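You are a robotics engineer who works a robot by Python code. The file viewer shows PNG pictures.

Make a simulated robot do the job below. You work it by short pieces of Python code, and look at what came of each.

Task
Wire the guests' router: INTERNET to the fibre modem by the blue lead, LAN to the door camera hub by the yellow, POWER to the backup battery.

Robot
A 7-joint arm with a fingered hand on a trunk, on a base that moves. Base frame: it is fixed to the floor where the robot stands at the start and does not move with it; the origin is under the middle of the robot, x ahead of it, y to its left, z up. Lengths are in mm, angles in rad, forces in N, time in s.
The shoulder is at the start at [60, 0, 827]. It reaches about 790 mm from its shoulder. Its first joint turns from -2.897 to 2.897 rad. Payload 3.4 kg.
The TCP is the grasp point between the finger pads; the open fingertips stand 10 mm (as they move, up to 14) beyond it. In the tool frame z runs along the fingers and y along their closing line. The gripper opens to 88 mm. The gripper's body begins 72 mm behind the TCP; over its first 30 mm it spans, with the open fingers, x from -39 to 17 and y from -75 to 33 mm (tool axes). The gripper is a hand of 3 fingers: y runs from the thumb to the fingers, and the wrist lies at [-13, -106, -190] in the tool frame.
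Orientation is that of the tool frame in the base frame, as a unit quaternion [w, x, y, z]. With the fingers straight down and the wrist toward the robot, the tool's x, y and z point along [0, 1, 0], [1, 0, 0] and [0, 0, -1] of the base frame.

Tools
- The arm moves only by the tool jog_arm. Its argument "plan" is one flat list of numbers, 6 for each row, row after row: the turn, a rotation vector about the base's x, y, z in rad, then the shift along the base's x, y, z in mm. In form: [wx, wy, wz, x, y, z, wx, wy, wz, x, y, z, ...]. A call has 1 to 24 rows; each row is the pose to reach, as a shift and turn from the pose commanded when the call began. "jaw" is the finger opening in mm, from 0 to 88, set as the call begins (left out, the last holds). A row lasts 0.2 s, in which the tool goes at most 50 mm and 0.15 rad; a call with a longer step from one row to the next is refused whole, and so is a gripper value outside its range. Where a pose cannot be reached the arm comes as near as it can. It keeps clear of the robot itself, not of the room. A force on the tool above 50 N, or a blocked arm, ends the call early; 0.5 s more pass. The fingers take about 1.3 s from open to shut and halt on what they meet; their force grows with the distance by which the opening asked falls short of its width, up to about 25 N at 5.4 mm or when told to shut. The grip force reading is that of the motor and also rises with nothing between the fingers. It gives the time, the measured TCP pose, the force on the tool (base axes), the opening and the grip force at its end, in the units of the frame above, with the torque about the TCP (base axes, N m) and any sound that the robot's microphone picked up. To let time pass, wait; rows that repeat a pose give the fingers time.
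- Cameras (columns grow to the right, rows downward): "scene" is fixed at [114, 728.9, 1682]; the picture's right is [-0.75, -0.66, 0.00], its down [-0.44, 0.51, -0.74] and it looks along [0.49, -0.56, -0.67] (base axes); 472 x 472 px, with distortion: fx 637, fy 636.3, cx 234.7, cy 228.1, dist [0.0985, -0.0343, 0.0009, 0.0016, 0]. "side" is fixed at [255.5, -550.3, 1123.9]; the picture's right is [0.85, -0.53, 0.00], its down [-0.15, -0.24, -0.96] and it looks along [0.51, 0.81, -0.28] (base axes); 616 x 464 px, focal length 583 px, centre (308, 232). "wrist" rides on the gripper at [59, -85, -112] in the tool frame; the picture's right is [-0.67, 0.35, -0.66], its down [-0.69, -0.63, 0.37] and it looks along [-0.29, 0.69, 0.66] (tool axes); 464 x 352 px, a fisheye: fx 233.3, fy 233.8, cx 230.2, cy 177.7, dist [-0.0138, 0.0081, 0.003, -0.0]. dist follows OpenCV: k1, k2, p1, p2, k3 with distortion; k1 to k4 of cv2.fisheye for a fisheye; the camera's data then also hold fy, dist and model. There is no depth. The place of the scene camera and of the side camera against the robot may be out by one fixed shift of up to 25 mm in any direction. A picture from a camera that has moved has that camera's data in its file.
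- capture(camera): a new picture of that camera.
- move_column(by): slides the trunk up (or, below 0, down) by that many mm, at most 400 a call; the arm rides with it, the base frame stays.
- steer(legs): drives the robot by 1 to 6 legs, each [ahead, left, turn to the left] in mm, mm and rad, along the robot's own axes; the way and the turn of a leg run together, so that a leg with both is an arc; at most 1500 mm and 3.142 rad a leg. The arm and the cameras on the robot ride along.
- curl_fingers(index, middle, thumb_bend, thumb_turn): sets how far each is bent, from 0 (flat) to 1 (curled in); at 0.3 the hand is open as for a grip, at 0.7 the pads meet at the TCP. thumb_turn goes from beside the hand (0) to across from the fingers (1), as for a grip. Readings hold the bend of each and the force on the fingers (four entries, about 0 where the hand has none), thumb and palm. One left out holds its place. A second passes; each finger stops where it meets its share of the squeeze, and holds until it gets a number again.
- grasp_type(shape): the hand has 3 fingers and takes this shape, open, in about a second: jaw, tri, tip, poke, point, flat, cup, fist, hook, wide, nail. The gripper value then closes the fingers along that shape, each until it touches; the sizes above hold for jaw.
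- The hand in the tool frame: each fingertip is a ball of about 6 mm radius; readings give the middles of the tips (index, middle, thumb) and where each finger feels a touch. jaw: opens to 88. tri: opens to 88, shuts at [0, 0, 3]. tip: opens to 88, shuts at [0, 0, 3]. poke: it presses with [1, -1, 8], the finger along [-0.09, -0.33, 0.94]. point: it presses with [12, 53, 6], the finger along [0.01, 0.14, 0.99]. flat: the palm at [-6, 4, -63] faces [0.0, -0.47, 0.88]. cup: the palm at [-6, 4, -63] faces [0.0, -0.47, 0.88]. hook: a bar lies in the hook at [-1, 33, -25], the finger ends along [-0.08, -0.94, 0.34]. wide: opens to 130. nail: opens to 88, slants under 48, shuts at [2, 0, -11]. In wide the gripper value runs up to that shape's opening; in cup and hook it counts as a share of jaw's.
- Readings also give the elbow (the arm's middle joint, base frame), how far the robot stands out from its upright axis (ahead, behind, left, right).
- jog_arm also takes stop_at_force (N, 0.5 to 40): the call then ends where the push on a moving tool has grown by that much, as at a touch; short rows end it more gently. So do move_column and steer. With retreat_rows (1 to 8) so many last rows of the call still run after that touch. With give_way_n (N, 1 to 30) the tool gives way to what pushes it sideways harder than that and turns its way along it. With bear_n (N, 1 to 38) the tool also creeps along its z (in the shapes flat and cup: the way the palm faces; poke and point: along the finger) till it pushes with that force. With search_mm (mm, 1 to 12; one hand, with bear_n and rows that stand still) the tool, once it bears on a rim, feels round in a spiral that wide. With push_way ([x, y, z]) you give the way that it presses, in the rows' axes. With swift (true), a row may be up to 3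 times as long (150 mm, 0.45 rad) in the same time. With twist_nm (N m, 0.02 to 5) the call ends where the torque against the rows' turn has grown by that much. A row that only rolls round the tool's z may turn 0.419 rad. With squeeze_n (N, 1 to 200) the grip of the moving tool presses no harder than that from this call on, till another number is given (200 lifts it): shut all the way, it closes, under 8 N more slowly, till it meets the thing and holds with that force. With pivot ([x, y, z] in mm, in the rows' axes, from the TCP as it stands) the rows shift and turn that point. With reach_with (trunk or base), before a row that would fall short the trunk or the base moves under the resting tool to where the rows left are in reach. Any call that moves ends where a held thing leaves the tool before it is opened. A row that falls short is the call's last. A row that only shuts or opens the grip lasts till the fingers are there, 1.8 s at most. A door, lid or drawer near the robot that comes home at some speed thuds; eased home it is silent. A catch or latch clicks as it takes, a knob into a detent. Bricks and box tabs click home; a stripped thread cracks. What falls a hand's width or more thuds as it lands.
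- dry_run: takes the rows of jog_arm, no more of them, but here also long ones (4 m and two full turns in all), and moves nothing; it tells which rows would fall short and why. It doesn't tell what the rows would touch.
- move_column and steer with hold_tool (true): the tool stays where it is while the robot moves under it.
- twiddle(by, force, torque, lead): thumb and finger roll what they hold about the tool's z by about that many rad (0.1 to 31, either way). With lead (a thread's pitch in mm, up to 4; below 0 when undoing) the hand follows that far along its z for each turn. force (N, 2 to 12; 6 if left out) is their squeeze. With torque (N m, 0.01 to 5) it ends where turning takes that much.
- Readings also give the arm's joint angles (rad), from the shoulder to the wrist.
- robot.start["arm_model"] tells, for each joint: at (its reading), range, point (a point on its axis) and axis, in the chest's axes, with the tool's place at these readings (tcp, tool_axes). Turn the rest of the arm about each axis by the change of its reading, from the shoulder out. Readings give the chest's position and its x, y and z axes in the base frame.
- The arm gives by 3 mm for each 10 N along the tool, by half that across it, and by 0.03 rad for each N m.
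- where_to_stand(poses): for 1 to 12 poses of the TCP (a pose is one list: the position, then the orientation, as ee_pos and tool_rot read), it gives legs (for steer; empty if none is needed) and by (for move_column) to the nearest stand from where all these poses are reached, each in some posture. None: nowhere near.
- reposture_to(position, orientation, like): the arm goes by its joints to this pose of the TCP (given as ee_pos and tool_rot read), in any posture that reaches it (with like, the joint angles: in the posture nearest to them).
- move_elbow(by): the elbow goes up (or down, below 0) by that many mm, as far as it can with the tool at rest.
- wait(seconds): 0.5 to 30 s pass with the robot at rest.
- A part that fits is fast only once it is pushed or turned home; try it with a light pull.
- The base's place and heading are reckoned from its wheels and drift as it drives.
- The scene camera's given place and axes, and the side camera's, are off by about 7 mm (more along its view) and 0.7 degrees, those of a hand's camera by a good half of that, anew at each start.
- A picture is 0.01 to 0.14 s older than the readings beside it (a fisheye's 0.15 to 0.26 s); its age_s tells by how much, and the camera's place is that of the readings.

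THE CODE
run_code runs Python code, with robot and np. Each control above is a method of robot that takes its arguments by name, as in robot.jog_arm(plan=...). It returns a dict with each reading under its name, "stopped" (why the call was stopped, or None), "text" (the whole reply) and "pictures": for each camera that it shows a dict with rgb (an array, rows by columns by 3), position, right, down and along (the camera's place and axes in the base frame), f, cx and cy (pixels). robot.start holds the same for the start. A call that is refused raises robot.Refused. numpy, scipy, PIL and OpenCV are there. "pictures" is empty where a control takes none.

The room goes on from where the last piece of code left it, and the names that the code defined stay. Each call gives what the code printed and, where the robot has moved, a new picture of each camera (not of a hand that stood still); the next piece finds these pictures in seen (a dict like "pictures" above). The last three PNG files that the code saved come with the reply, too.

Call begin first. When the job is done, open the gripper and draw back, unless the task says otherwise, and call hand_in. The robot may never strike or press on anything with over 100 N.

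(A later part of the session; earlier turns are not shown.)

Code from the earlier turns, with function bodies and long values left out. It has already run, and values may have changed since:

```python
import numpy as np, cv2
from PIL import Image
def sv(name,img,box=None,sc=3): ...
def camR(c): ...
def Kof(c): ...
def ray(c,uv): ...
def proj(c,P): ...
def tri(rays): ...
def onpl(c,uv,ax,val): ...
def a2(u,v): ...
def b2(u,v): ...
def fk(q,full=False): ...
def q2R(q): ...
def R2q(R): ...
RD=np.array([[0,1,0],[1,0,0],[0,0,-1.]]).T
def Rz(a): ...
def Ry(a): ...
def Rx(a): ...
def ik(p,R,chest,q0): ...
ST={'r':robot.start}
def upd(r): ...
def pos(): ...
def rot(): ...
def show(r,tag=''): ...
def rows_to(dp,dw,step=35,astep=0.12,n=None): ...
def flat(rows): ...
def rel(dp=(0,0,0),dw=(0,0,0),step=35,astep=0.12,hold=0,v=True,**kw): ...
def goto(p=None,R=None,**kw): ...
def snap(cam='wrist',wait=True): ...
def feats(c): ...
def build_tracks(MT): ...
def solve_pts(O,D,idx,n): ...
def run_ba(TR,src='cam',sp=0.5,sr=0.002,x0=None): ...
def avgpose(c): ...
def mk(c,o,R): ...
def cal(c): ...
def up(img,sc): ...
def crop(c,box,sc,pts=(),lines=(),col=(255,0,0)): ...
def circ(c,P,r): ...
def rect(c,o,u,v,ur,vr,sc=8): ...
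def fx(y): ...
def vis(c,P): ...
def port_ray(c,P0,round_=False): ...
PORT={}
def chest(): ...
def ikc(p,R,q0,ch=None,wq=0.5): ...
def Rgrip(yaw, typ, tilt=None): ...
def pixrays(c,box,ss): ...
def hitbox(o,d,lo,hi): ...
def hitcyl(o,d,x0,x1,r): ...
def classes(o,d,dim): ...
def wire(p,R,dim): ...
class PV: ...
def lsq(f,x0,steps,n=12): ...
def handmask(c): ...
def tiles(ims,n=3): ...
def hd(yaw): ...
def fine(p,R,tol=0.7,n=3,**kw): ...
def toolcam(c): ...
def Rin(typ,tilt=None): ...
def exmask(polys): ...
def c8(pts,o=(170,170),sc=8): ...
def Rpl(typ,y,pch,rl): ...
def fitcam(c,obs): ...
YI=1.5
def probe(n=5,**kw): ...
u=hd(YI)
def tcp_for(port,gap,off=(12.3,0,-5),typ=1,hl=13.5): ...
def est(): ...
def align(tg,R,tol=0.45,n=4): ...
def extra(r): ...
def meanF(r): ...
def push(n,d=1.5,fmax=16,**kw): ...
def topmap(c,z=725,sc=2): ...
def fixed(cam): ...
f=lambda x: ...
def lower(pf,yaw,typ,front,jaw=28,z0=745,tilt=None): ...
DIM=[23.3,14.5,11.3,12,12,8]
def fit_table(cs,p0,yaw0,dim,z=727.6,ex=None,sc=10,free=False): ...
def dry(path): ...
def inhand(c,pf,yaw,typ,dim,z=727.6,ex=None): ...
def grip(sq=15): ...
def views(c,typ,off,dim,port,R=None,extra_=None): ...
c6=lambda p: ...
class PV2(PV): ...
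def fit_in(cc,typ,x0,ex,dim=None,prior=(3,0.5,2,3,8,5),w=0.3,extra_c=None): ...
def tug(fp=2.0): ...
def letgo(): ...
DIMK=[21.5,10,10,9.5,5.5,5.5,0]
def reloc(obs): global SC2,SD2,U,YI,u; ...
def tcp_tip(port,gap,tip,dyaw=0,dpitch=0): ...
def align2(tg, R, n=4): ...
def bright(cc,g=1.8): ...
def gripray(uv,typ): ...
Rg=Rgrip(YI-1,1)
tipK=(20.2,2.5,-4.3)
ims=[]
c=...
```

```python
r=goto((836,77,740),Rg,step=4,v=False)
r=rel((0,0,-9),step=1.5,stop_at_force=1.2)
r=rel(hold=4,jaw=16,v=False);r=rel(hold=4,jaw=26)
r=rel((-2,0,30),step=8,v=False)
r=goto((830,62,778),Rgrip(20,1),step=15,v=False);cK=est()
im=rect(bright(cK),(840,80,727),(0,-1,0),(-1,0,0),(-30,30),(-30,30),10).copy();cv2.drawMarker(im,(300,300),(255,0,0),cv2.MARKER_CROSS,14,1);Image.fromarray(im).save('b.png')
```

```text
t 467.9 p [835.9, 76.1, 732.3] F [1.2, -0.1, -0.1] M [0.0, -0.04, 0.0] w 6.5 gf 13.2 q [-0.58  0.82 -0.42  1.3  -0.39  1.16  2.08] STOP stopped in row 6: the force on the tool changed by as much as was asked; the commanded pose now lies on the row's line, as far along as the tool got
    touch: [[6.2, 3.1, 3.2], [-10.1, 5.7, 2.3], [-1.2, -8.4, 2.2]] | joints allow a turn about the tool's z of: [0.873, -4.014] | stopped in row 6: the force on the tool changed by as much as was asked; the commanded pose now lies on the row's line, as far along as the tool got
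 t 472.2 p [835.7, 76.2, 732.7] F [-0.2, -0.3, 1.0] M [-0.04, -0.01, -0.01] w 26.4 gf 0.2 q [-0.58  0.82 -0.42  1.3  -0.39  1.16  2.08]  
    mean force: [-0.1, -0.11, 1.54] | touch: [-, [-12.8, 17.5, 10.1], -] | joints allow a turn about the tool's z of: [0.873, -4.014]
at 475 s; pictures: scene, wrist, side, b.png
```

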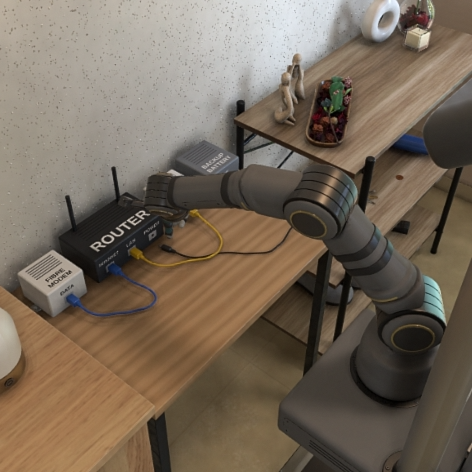

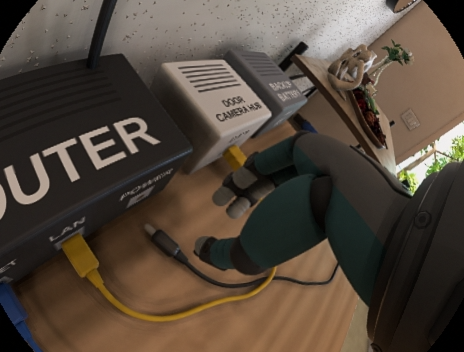

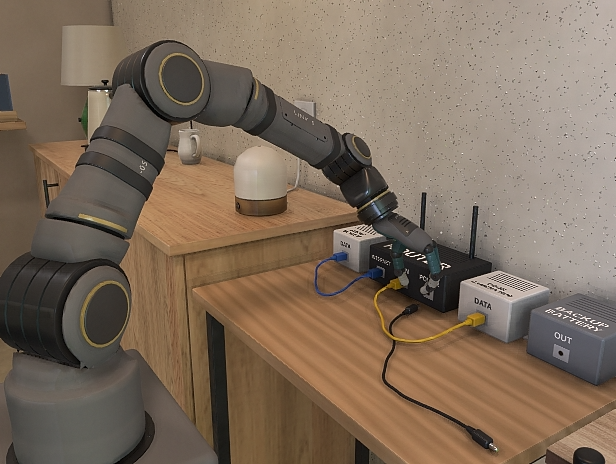

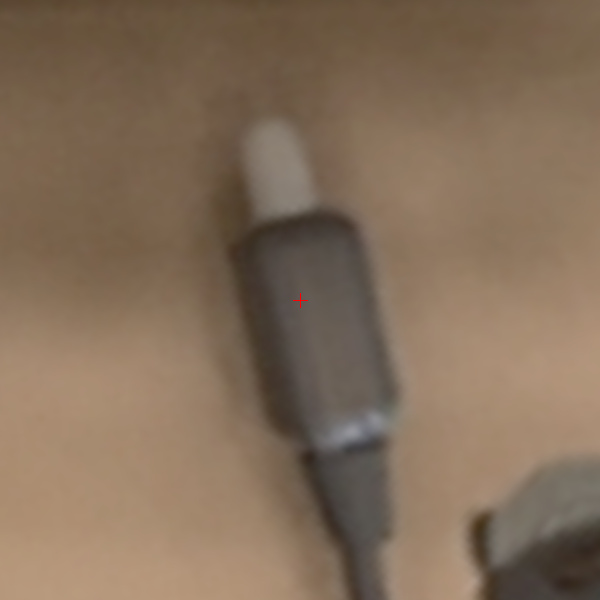

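```python
TILT=7;ROLL=3.5
def Rgrip(yaw,typ,tilt=None):
    t=TILT if tilt is None else tilt
    return Rz(yaw)@Rx(-ROLL*typ)@Ry(-t)@Rz(-90*typ)@RD
pf=np.array([848.2,81.3,727.3]);yaw=13.5;DIMK=[22.5,11,11,10,5.5,5.5,0]
c=lower(pf,yaw,1,11.8,jaw=22)
if meanF(ST['r'])[2]<1: rel((0,0,-2),step=0.7,stop_at_force=1.5);c=est();print(c['p'],meanF(ST['r']),ST['r']['finger forces'])
G=c['R']@Rin(1);print('plug in grip frame',G.T@(pf-c['p']),ST['r']['fingertips'])
Image.fromarray(crop(bright(c),(170,180,260,260),9,[],wire(pf,Rz(yaw),DIMK),(0,255,0))).save('a.png')
```

```text
above [834.95  78.72 744.78] [836.73  78.55 745.  ]
 t 483.4 p [836.7, 78.9, 732.3] F [-0.2, 0.8, 0.2] M [-0.04, -0.02, 0.0] w 21.1 gf 0.0 q [-0.63  0.77 -0.43  1.41 -0.5   1.03  1.97]  
    joints allow a turn about the tool's z of: [0.873, -1.396]
[0.0, 0.0, 0.0, 0.1, 0.0, 0.1]
[836.87  78.45 731.62] [0.18 0.03 0.2 ]
 t 484.8 p [838.0, 78.9, 731.3] F [0.1, 0.3, 1.4] M [0.01, 0.0, -0.03] w 21.6 gf 0.0 q [-0.62  0.77 -0.43  1.41 -0.5   1.03  1.97] STOP stopped in row 2: the force on the tool changed by as much as was asked; the commanded pose now lies on the row's line, as far along as the tool got
    touch: [-, -, [-4.8, -19.5, 10.2]] | joints allow a turn about the tool's z of: [1.047, -1.396] | stopped in row 2: the force on the tool changed by as much as was asked; the commanded pose now lies on the row's line, as far along as the tool got
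[836.72  77.62 731.25] [ 0.32 -0.12  0.97] [0.1, 0.0, 0.0, 0.0, 1.1, 0.1]
plug in grip frame [12.02  0.92 -3.95] [[4.9, 17.0, 3.5], [-8.4, 16.9, 2.0], [0.2, -18.4, 3.7]]
at 485 s; pictures: scene, wrist, side, a.png
```

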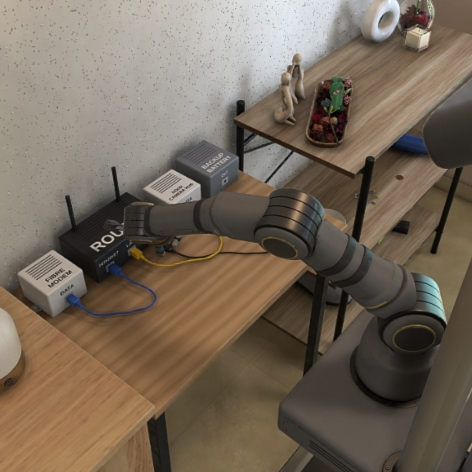

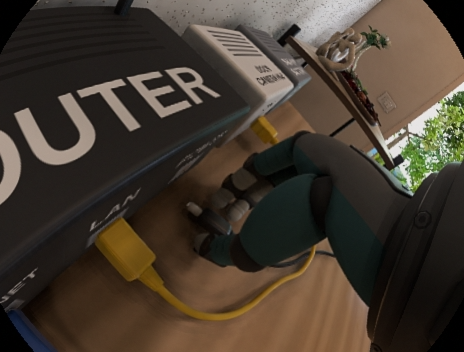

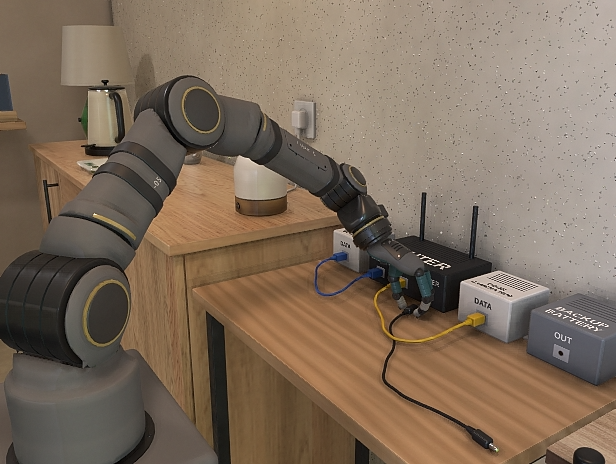

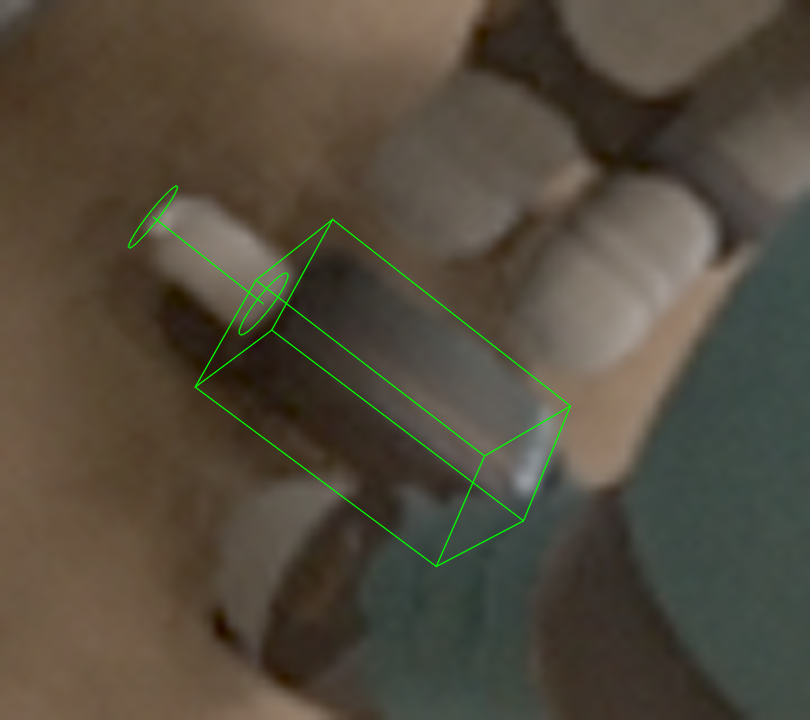

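```python
r=rel((0,0,-0.3),hold=3,jaw=15,squeeze_n=14,v=False)
r=rel(hold=7,jaw=0,squeeze_n=14);print(r['finger forces'],r['fingertips'])
c1=est();print(c1['p'])
r=rel((-1,0,12),step=4,v=False)
Rg=Rgrip(YI,1)
r=goto(tcp_tip('pow',16,(21.3,0.7,-4.0)),Rg,step=5,astep=0.05,stop_at_force=5,v=False)
ims=[crop(bright(toolcam(c1)),(175,190,235,240),9,[Rin(1)@np.array((21.3,0.7,-4.0))],[],(0,255,0))]
for i in range(5):
    c=est();print(c['p'],ST['r']['fingertips'],ST['r']['finger forces'],[l for l in extra(ST['r']) if 'touch' in l])
    ims.append(crop(bright(toolcam(c)),(175,190,235,240),9,[Rin(1)@np.array((21.3,0.7,-4.0))],[],(0,255,0)))
Image.fromarray(tiles(ims,3)).save('b.png');views(c,1,(11.3,0.7,-4),DIMK,'pow')
```

```text
t 489.0 p [837.1, 79.5, 731.3] F [-0.5, -0.4, 0.2] M [0.0, 0.02, 0.05] w 10.8 gf 14.6 q [-0.62  0.77 -0.44  1.41 -0.5   1.03  1.97]  
    mean force: [0.12, 0.07, 0.08] | touch: [[3.7, 7.0, 1.9], [-8.6, 6.7, 2.2], [-0.3, -4.4, 2.9]] | joints allow a turn about the tool's z of: [0.873, -1.396]
[7.7, 4.0, 0.0, 0.0, 11.7, 0.0] [[3.4, 10.6, 3.2], [-9.0, 10.9, 3.3], [-0.6, -8.3, 2.0]]
[837.22  78.49 730.88]
[836.78  80.11 747.14] [[3.4, 10.6, 3.2], [-9.0, 10.9, 3.3], [-0.6, -8.3, 2.0]] [7.7, 3.9, 0.1, 0.1, 11.5, 0.1] ['touch: [[4.6, 7.4, 1.7], [-9.4, 6.8, 3.2], [0.0, -5.1, 1.8]]']
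[836.73  80.16 747.14] [[3.4, 10.6, 3.2], [-9.0, 10.9, 3.3], [-0.6, -8.3, 2.0]] [7.7, 3.9, 0.0, 0.0, 11.5, 0.0] ['touch: [[4.1, 6.5, 1.6], [-8.9, 7.0, 2.5], [-0.1, -5.4, 1.7]]']
[836.73  80.16 747.14] [[3.4, 10.6, 3.2], [-9.0, 10.9, 3.3], [-0.6, -8.3, 2.0]] [7.7, 3.9, 0.0, 0.1, 11.4, 0.0] ['touch: [[4.2, 7.9, 2.5], [-9.0, 7.8, 2.7], [0.5, -4.6, 2.2]]']
[836.73  80.16 747.14] [[3.4, 10.6, 3.2], [-9.0, 10.9, 3.3], [-0.6, -8.3, 2.0]] [7.7, 3.9, 0.0, 0.0, 11.5, 0.0] ['touch: [[3.9, 6.5, 1.3], [-8.7, 6.8, 2.7], [0.4, -5.3, 1.5]]']
[836.73  80.16 747.14] [[3.4, 10.6, 3.2], [-9.0, 10.9, 3.3], [-0.6, -8.3, 2.0]] [7.6, 4.0, 0.1, 0.0, 11.6, 0.1] ['touch: [[3.6, 7.3, 1.7], [-9.1, 7.0, 2.6], [0.2, -5.0, 2.0]]']
at 495 s; pictures: scene, wrist, side, b.png, a.png
```

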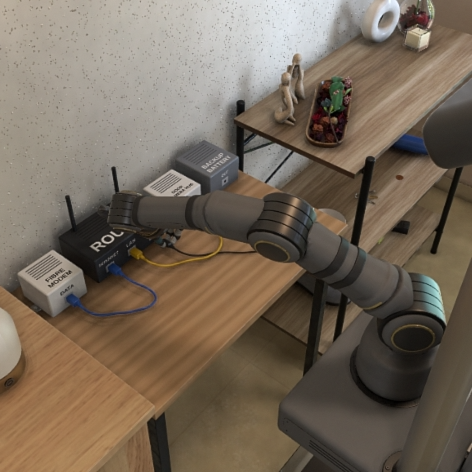

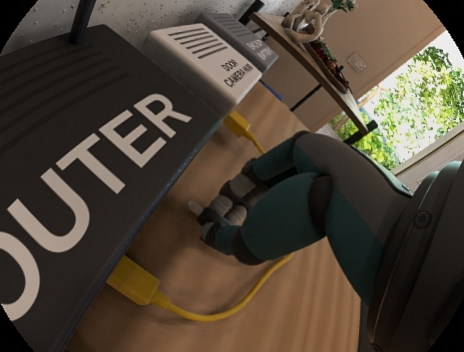

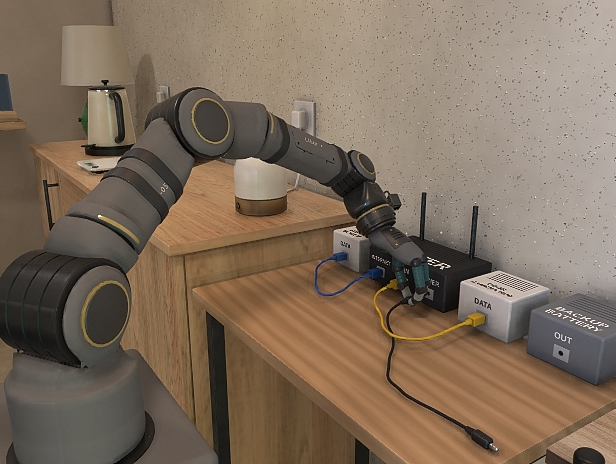

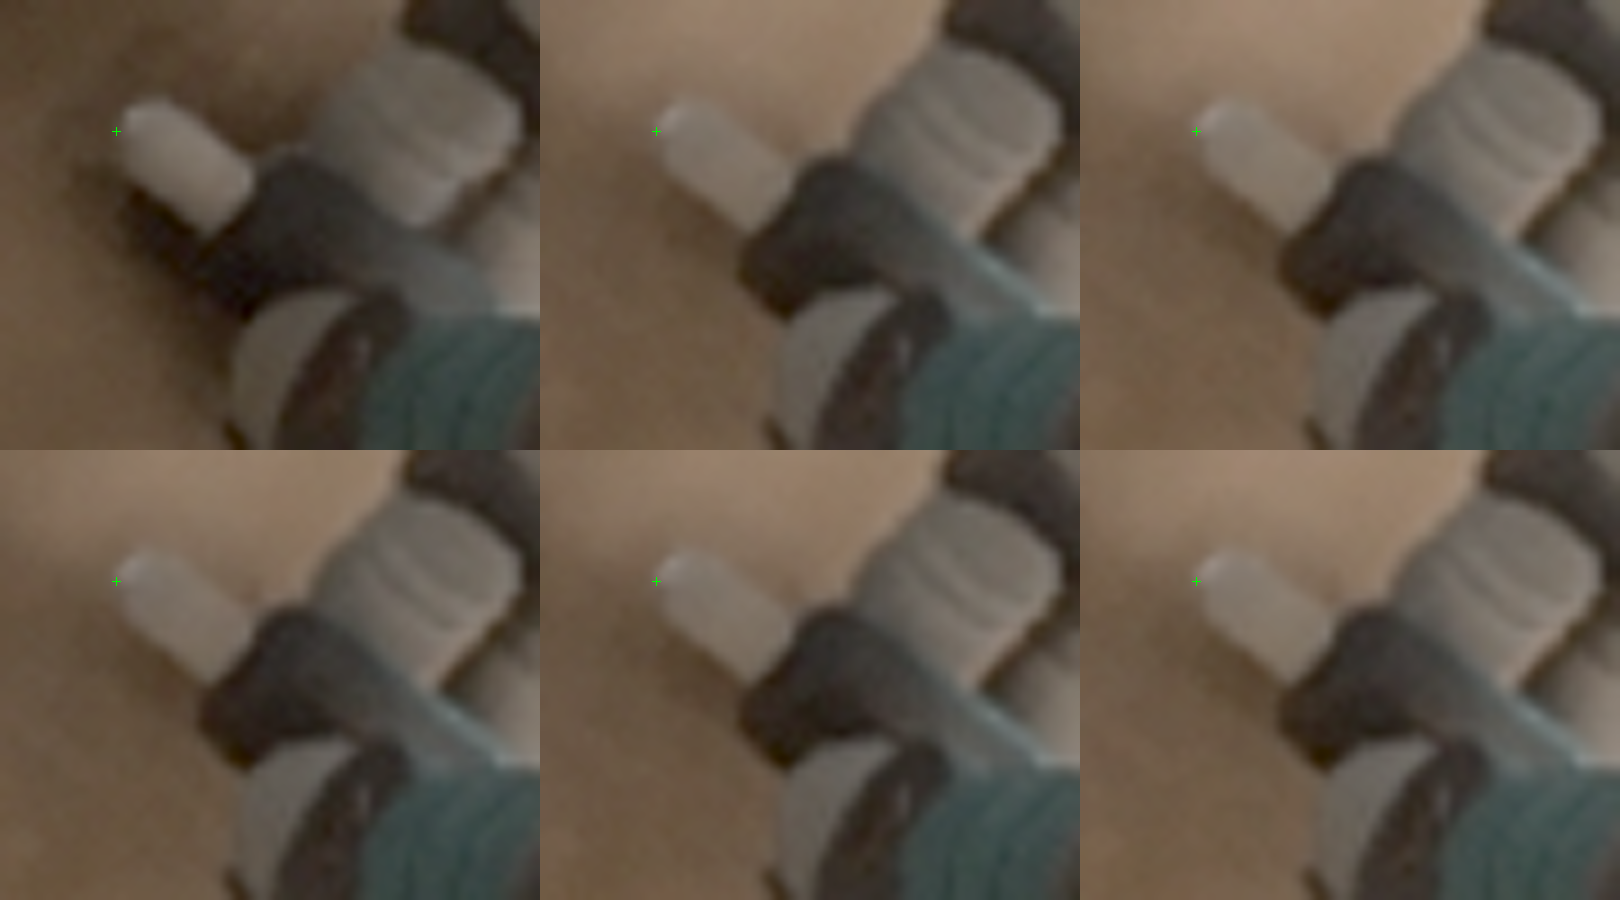

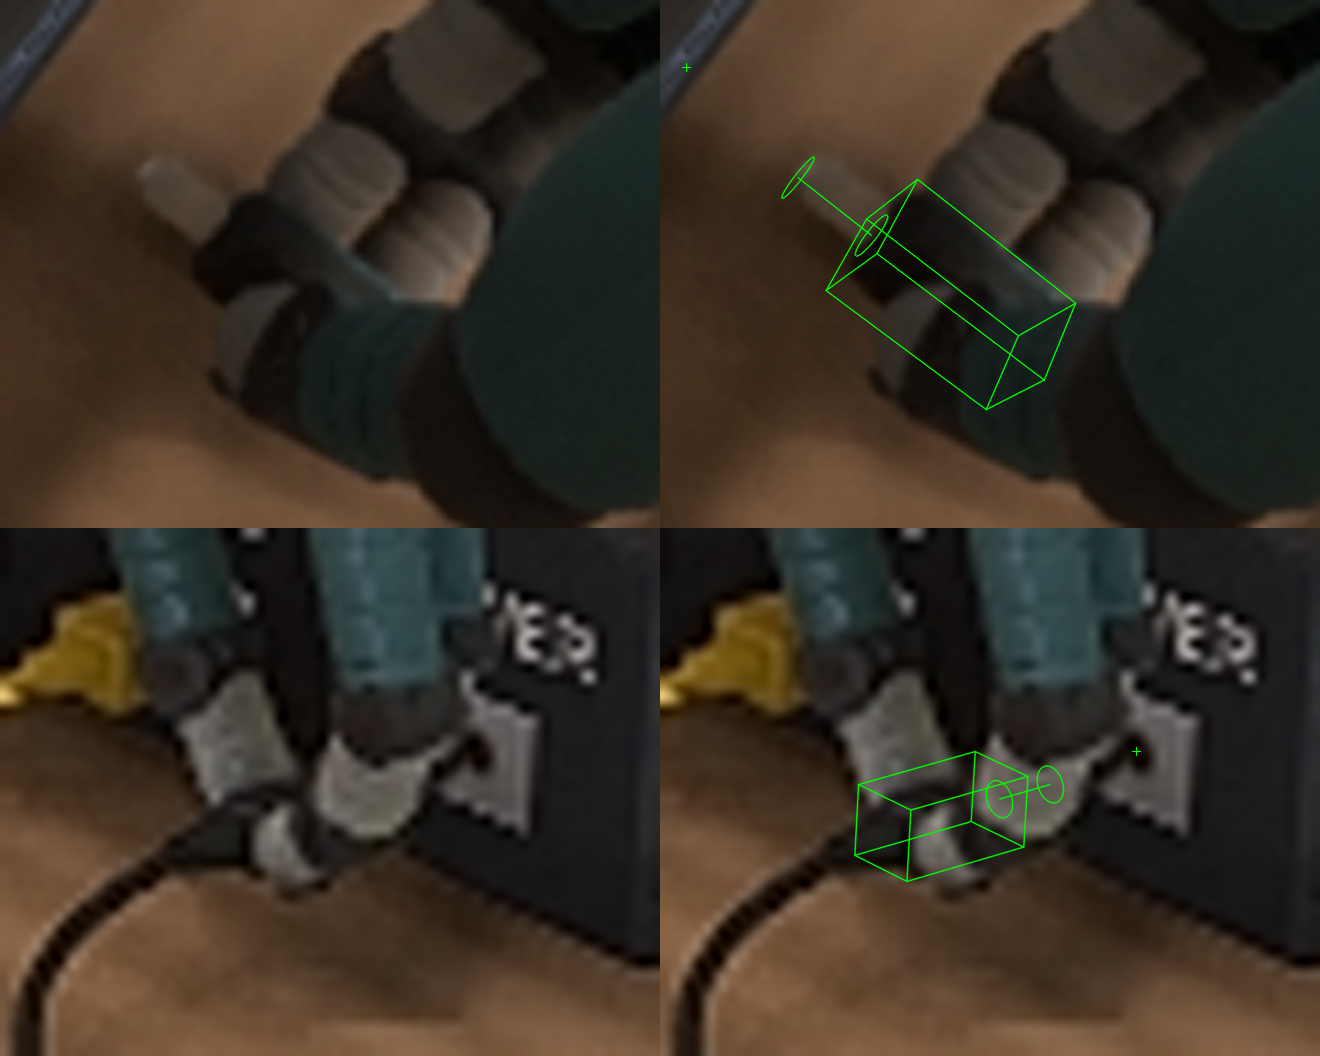

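```python
print(np.array(gripray((188.8,203.0),1)));print(np.array(gripray((175+228/9-.45,190+203/9-.45),1)))
print('finger centre',Rin(1).T@np.array([0,1.1,3.5]))
```

```text
[[21.06 -0.26 -3.5 ]
 [20.88 -1.02 -4.5 ]
 [20.71 -1.78 -5.5 ]
 [20.53 -2.53 -6.5 ]]
[[11.87 -0.02 -3.5 ]
 [11.62 -0.78 -4.5 ]
 [11.36 -1.54 -5.5 ]
 [11.11 -2.3  -6.5 ]]
finger centre [ 0.43 -1.31 -3.4 ]
at 495 s; pictures: none, as the robot has not moved
```

```python
def creep(port,tip,R,dyaw=0,g0=9,g1=2.0,dp=0):
    t0=tcp_tip(port,0,tip,dyaw,dp);lat=np.array([hd(YI+90),[0,0,1.]])
    goto(t0-g0*u,R,step=5,stop_at_force=4,v=False);hist=[]
    for i in range(12):
        c=est();e=lat@(t0-c['p']);gap=(t0-c['p'])@u;hist.append(e);m=np.mean(hist[-3:],0)
        print('  gap %.1f'%gap,e,m,ST['r']['fingertips'])
        if gap<g1+0.6: break
        cor=m*(0.8 if len(hist)==1 else 0.6);hist=[h-cor for h in hist]
        rel(min(1.3,gap-g1)*u+cor@lat,v=False)
    print('touch at',t0);return c
tipK=(20.9,-1.1,-4.6)
c=creep('pow',tipK,Rg)
push(8,d=1.2,fmax=3.5)
c=est();print(c['p'],ST['r']['fingertips']);views(c,1,(11.3,-1,-4.6),DIMK,'pow')
```

```text
gap 10.0 [ 0.07 -1.24] [ 0.07 -1.24] [[3.4, 10.6, 3.2], [-9.1, 9.4, 3.5], [-0.6, -8.3, 2.0]]
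  gap 7.8 [-0.64  0.73] [-0.31  0.24] [[3.4, 10.6, 3.2], [-9.1, 9.4, 3.5], [-0.6, -8.3, 2.0]]
  gap 7.2 [-0.2  0.7] [-0.15  0.3 ] [[4.4, 9.7, 2.5], [-10.0, 9.3, 2.7], [-0.3, -10.0, 2.3]]
  gap 5.7 [-0.19 -0.34] [-0.22  0.19] [[5.0, 8.9, 3.0], [-9.9, 10.1, 2.6], [-1.3, -9.9, 1.8]]
  gap 5.0 [ 1.1  -0.52] [ 0.36 -0.19] [[5.0, 8.9, 3.0], [-9.9, 10.1, 2.6], [0.1, -9.6, 2.5]]
  gap 3.5 [-0.27 -1.13] [ 0.12 -0.62] [[5.8, 9.9, 3.3], [-9.9, 10.1, 2.6], [0.2, -8.8, 1.6]]
  gap 2.7 [-0.69  0.04] [-0.07 -0.25] [[5.8, 9.9, 3.3], [-9.9, 10.1, 2.6], [0.2, -8.8, 1.6]]
  gap 1.1 [ 0.46 -0.62] [-0.16 -0.35] [[5.8, 9.9, 3.3], [-9.7, 10.1, 2.6], [0.9, -10.2, 3.0]]
touch at [853.45  81.73 749.43]
[853.5, 81.1, 750.4] [-0.27  0.84 -1.08] [7.6, 3.8, 0.0, 0.0, 12.0, 0.0] ['touch: [[3.5, 5.4, 1.3], [-9.9, 6.0, 3.1], [0.7, -5.5, 2.2]]'] []
[855.4, 82.2, 749.1] [-2.22 -0.04 -0.12] [7.8, 3.8, 0.0, 0.0, 11.5, 0.1] ['touch: [[4.5, 5.8, 1.6], [-9.4, 5.4, 2.9], [0.2, -6.0, 2.1]]'] []
[856.8, 81.6, 749.9] [-3.46 -0.54  0.12] [7.8, 4.9, 0.0, 0.0, 11.8, 0.1] ['touch: [[3.9, 6.6, 1.6], [-10.1, 5.6, 2.9], [-1.4, -6.1, 2.1]]'] []
[856.45  80.78 749.01] [[6.1, 8.9, 3.5], [-10.2, 10.6, 2.4], [-0.5, -9.0, 2.1]]
at 508 s; pictures: scene, wrist, side, a.png
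```

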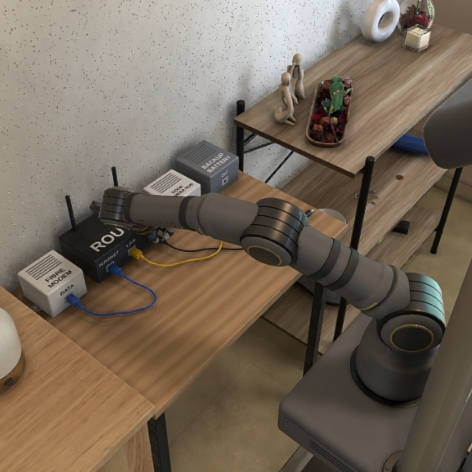

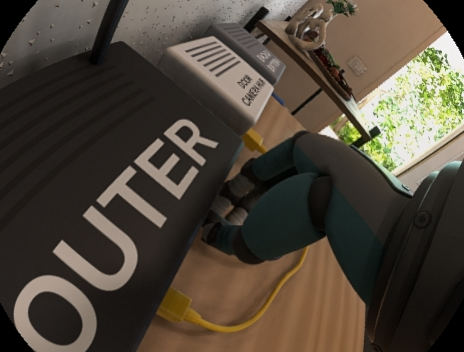

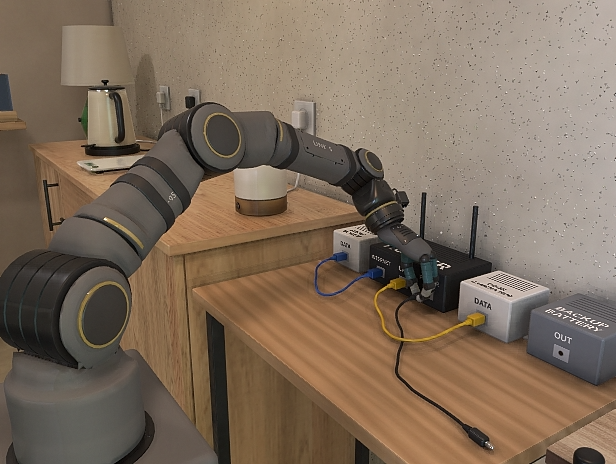

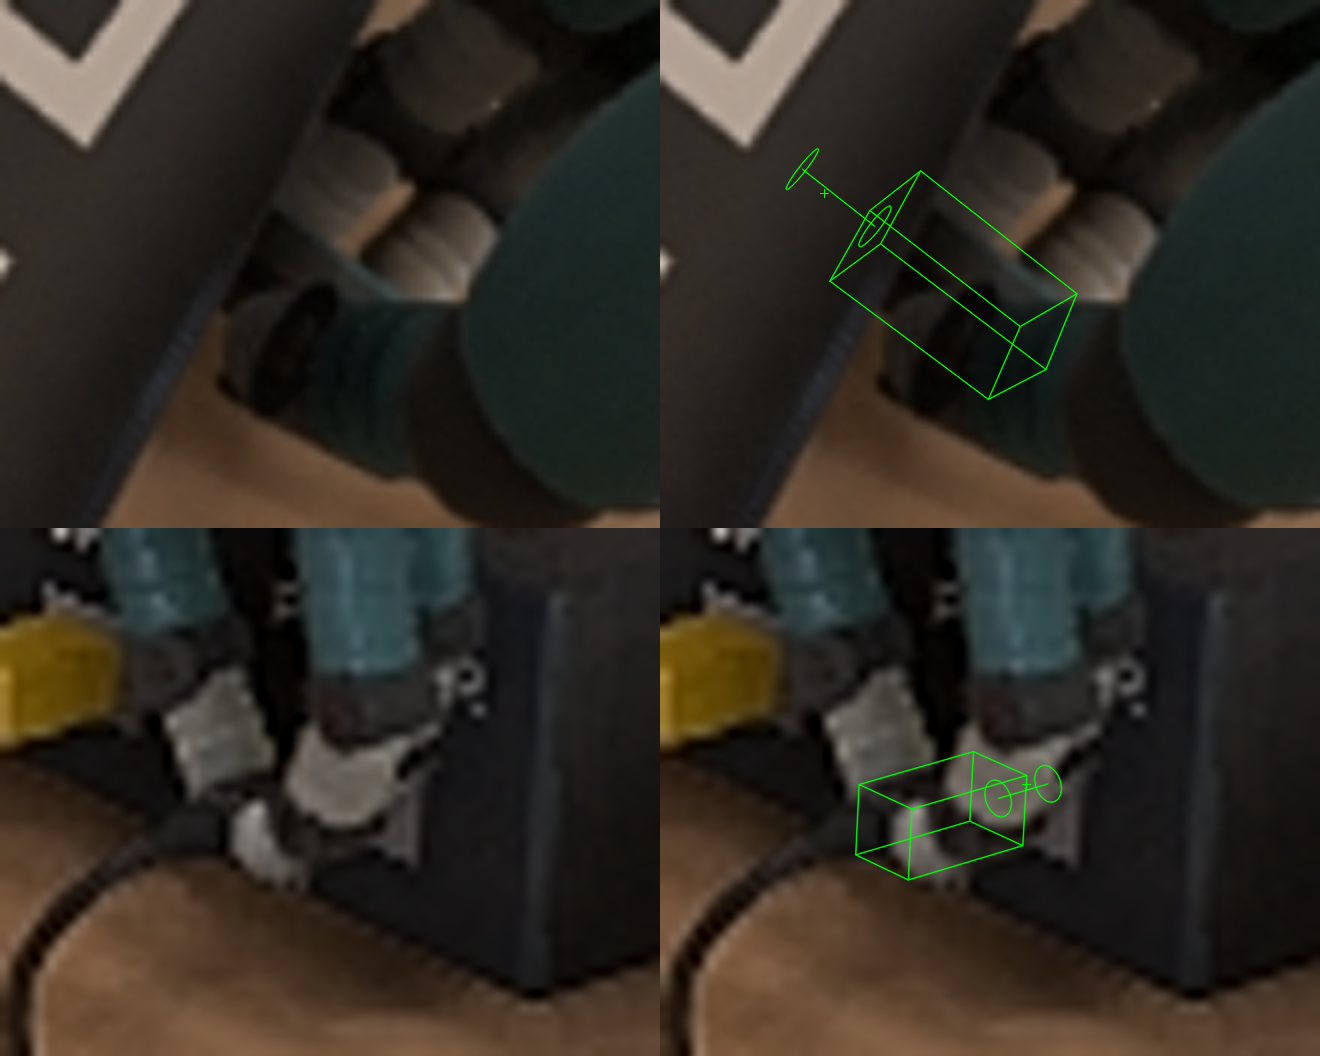

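```python
push(4,d=1.2,fmax=7)
c=est();print(c['p'],ST['r']['fingertips']);views(c,1,(11.3,-1,-4.6),DIMK,'pow')
```

```text
[856.6, 81.7, 750.0] [-3.71 -0.75 -0.04] [7.8, 4.7, 0.0, 0.1, 11.8, 0.0] ['touch: [[5.7, 5.6, 2.0], [-10.2, 5.7, 2.7], [-0.7, -6.2, 2.1]]'] []
[857.4, 81.1, 751.0] [-5.02 -1.55  0.2 ] [8.1, 4.8, 0.0, 0.1, 11.5, 0.0] ['touch: [[4.2, 6.4, 2.8], [-10.8, 6.2, 2.9], [-0.1, -5.8, 1.5]]'] []
[858.8, 82.1, 749.5] [-6.16 -1.66  0.15] [8.3, 4.5, 0.1, 0.0, 11.2, 0.1] ['touch: [[5.0, 6.2, 3.3], [-10.3, 6.0, 2.6], [-0.1, -6.3, 2.0]]'] []
[858.6, 81.9, 750.3] [-8.29 -0.75  0.12] [7.5, 4.8, 0.0, 0.1, 11.9, 0.0] ['touch: [[4.8, 6.3, 2.0], [-9.6, 6.2, 3.4], [0.3, -5.7, 2.3]]'] []
[858.57  81.77 750.62] [[6.1, 8.9, 3.5], [-10.2, 10.6, 2.4], [-0.5, -9.3, 1.5]]
at 514 s; pictures: scene, wrist, side, a.png
```

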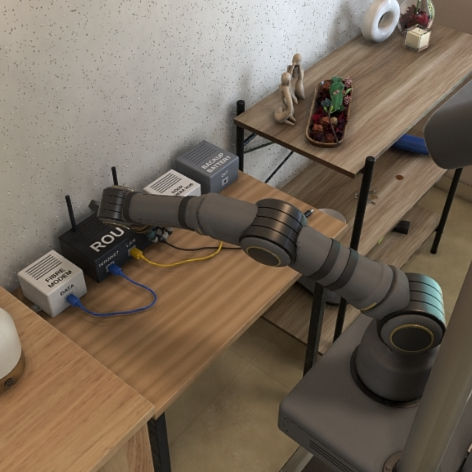

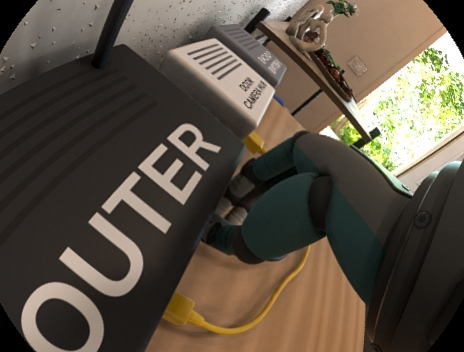

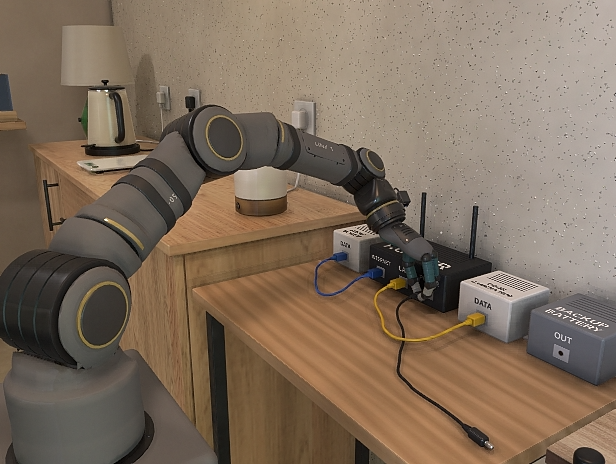

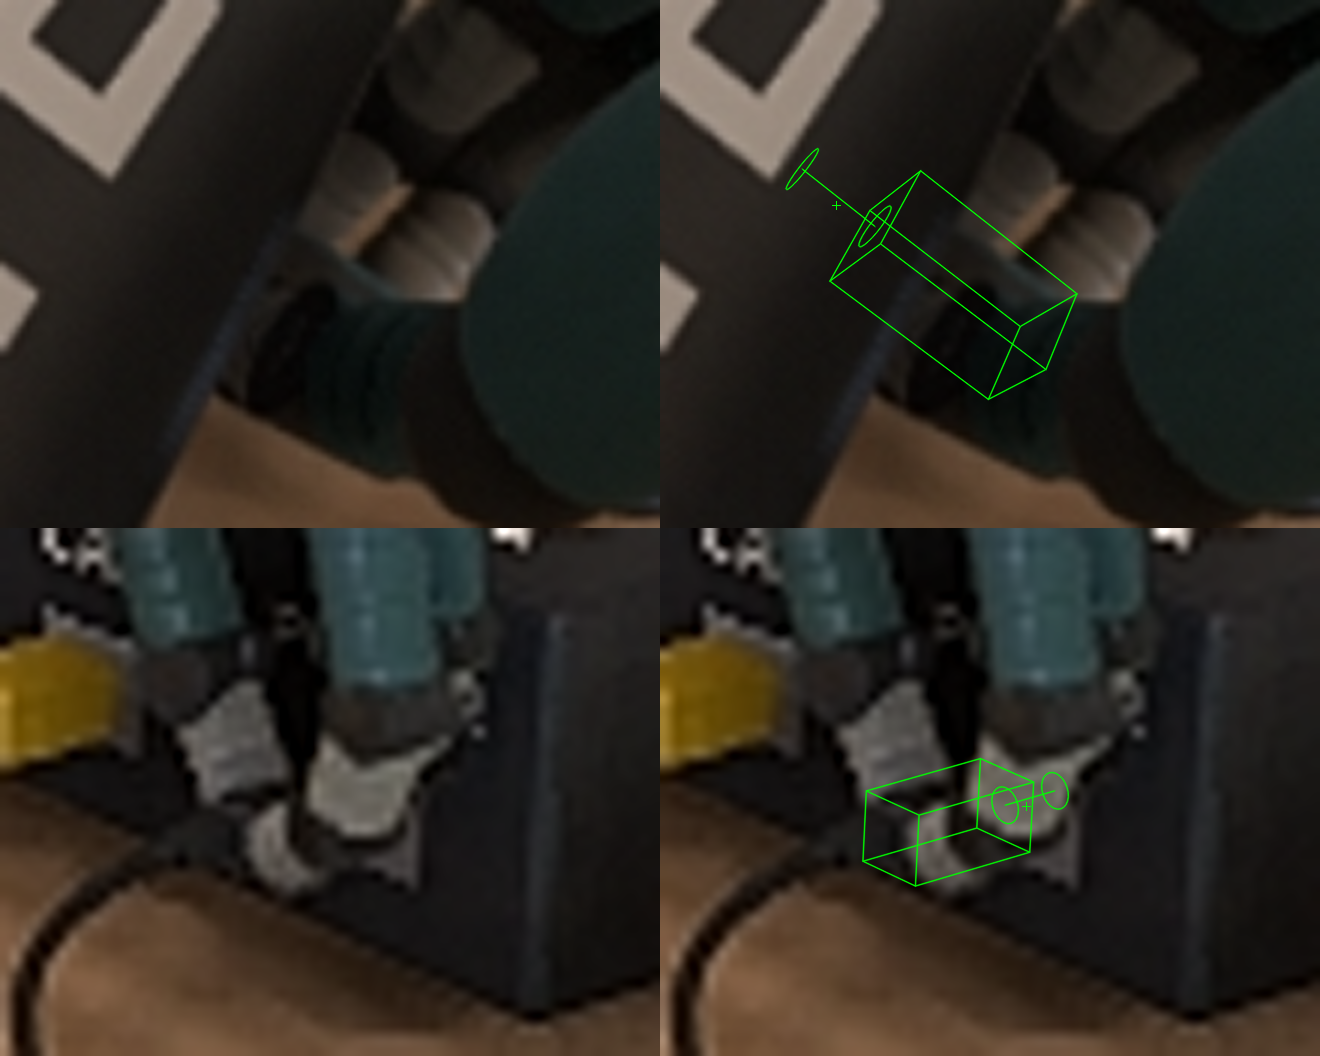

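```python
r=rel((0,-0.3,0),hold=2,squeeze_n=18,v=False)
push(8,d=1.3,fmax=18)
c=est();print(c['p'],ST['r']['fingertips']);views(c,1,(11.3,-1,-4.6),DIMK,'pow')
```

```text
[859.7, 81.0, 750.6] [-9.23 -0.05  0.81] [9.3, 5.8, 0.0, 0.1, 15.2, 0.1] ['touch: [[3.9, 6.0, 2.7], [-10.3, 5.9, 2.5], [-1.0, -5.9, 2.1]]'] []
[859.8, 81.2, 750.1] [-10.83  -0.08   1.07] [9.6, 6.0, 0.1, 0.0, 15.4, 0.1] ['touch: [[3.9, 5.7, 3.6], [-11.0, 5.7, 2.7], [-1.3, -5.7, 2.2]]'] []
[862.6, 81.6, 750.1] [-8.77 -0.8   1.39] [10.0, 5.6, 0.0, 0.0, 15.0, 0.0] ['touch: [[4.1, 5.9, 3.6], [-10.1, 6.7, 2.5], [-0.9, -6.4, 2.1]]'] []
[863.8, 81.7, 749.4] [-8.95 -0.15  1.63] [9.7, 5.6, 0.0, 0.1, 15.3, 0.0] ['touch: [[4.3, 6.0, 2.7], [-10.6, 5.9, 3.0], [-1.2, -5.5, 1.3]]'] ['heard: snap']
[863.32  81.29 748.91] [[4.6, 8.9, 3.1], [-9.8, 10.2, 3.7], [-1.4, -8.7, 2.4]]
at 520 s; pictures: scene, wrist, side, a.png
```

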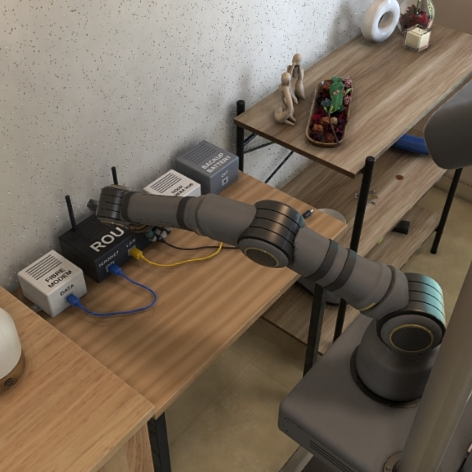

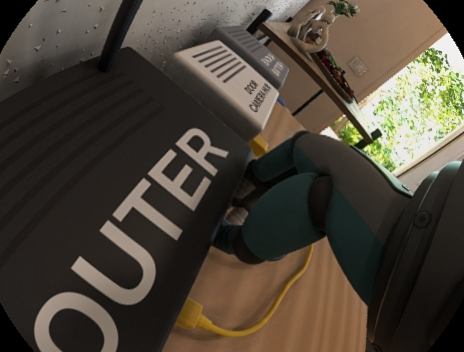

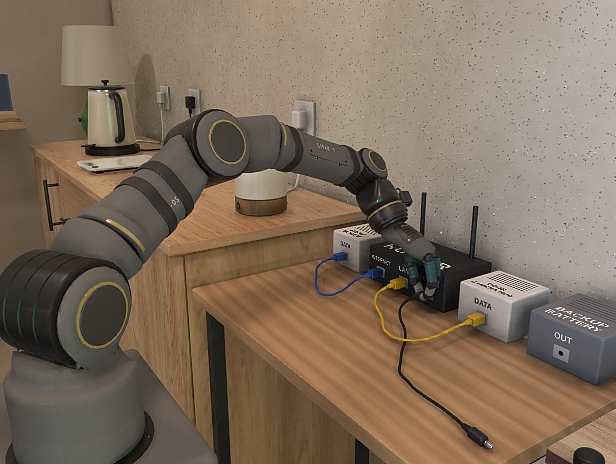

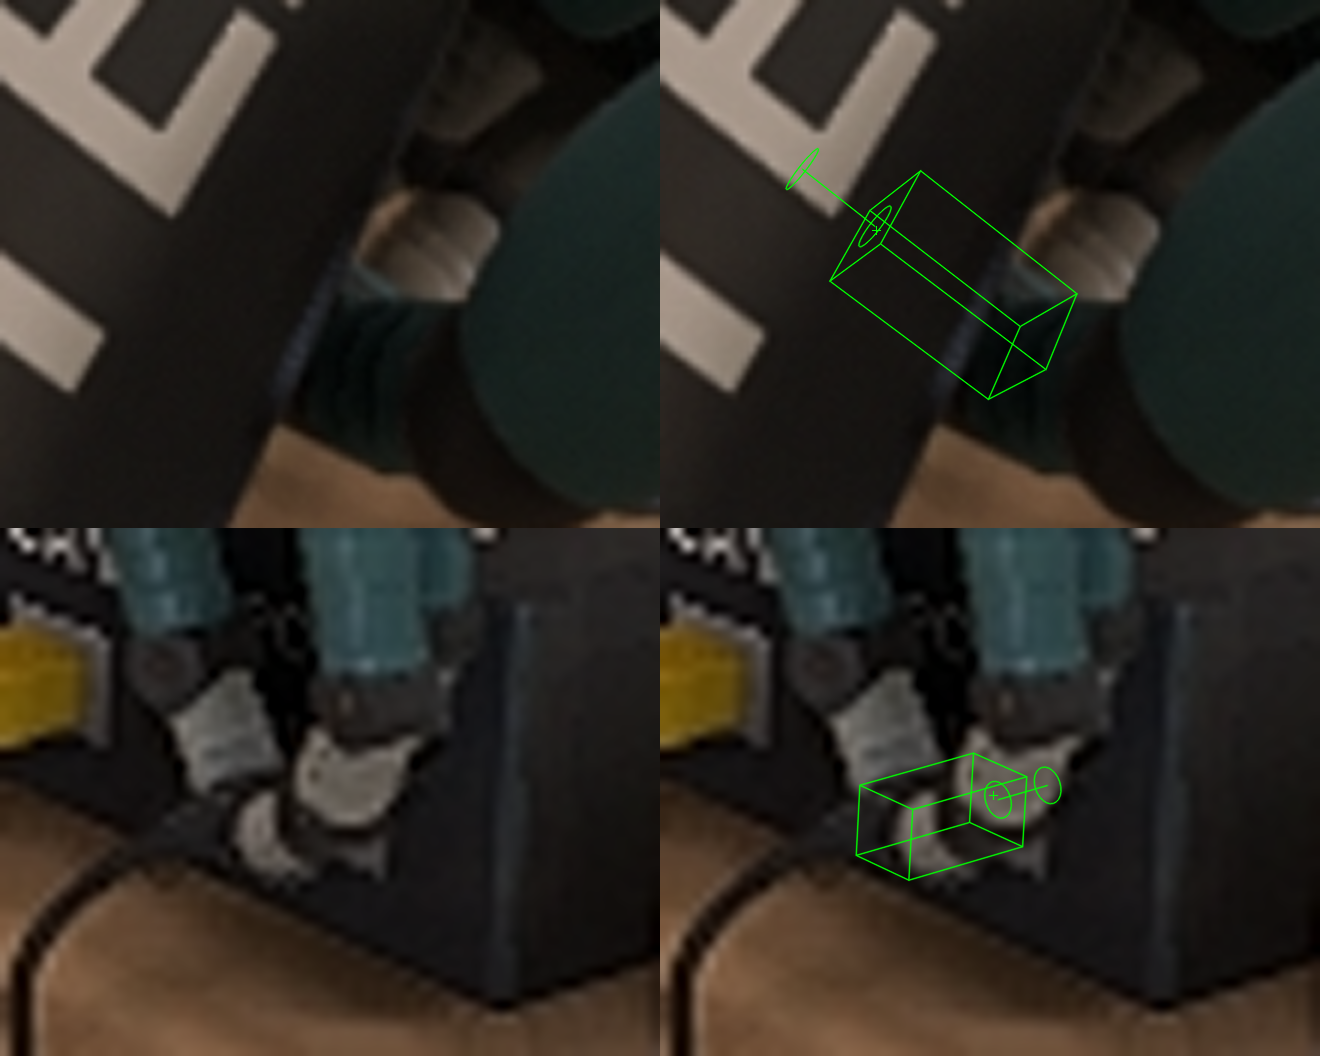

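```python
push(1,d=1.0);tug(1.5);letgo()
r=goto((800,60,800),Rgrip(65,1),step=20);cP=est()
uu=proj(cP,PORT['pow']).astype(int);b=(uu[0]-75,uu[1]-45,uu[0]+45,uu[1]+65)
Image.fromarray(tiles([crop(bright(cP),b,6),crop(bright(cP),b,6,[],wire(PORT['lan'],Rz(YI),DIM)+wire(PORT['pow'],Rz(YI),DIMK),(0,255,0))],2)).save('a.png')
Image.fromarray(topmap(fixed('side'))).save('b.png')
q0=np.array([0.0,0.9,-0.4,1.3,-0.2,1.6,2.6])
for p,y in [((675,-200,780),-100),((675,-200,731),-100),((700,-200,760),-80),((760,-190,760),-50),((820,-165,752),-10),((870,-158,749),1.7)]:
    q0,e,P=ikc(p,Rgrip(y,1),q0);print(p,y,q0,round(e,1),P[3],P[5])
```

```text
[864.0, 82.1, 749.6] [-10.99   0.33   1.83] [10.6, 5.7, 0.1, 0.0, 17.0, 0.0] ['touch: [[3.8, 7.3, 3.2], [-10.6, 5.5, 1.6], [-1.9, -6.3, 2.1]]'] []
tug [863.5, 82.3, 749.7] [-9.14  0.11  0.21] []
tug [864.3, 81.7, 749.4] [-5.68 -0.57 -0.37] []
tug [862.4, 80.6, 749.9] [-1.26 -0.1   0.13] []
tug [862.0, 80.6, 750.1] [ 1.95  0.08 -0.41] []
[0.0, 0.0, 0.0, 0.0, 0.1, 0.0] [ 0.33 -0.11 -0.05]
 t 530.5 p [848.0, 79.7, 792.1] F [0.0, 0.4, -0.1] M [-0.01, -0.02, 0.0] w 31.3 gf 0.0 q [-0.57  0.83 -0.44  1.09 -0.4   1.36  1.95]  
    joints allow a turn about the tool's z of: [0.524, -1.571]
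 t 533.1 p [800.4, 60.0, 802.2] F [-0.2, -0.3, 0.0] M [0.02, 0.02, 0.0] w 31.3 gf 0.1 q [-0.47  0.2  -0.36  1.97 -0.61  0.39  1.12]  
    joints allow a turn about the tool's z of: [2.269, -0.175]
(675, -200, 780) -100 [ 0.17  0.85 -0.46  1.11 -0.01  1.87  2.77] 0.0 [ 535.31  -26.43 1024.62] [ 796.64 -185.23  960.07]
(675, -200, 731) -100 [ 0.17  0.92 -0.45  1.16  0.01  1.77  2.8 ] 0.0 [ 545.03  -28.   1009.28] [ 796.64 -185.23  911.07]
(700, -200, 760) -80 [ 0.1   0.85 -0.43  1.16 -0.16  1.71  2.56] 0.0 [ 539.58   -9.98 1022.87] [ 809.24 -144.52  940.08]
(760, -190, 760) -50 [ 0.01  0.85 -0.38  1.14 -0.36  1.51  2.27] 0.0 [ 541.69   10.31 1022.68] [826.86 -87.34 940.09]
(820, -165, 752) -10 [-0.05  0.73 -0.31  1.36 -0.59  1.06  1.93] 0.0 [ 522.95   25.26 1047.38] [805.22 -43.38 932.1 ]
(870, -158, 749) 1.7 [-0.01  0.83 -0.25  1.18 -0.6   0.99  1.75] 0.0 [ 539.81   18.29 1025.78] [830.85 -41.91 929.11]
at 534 s; pictures: scene, wrist, side, a.png, b.png
```

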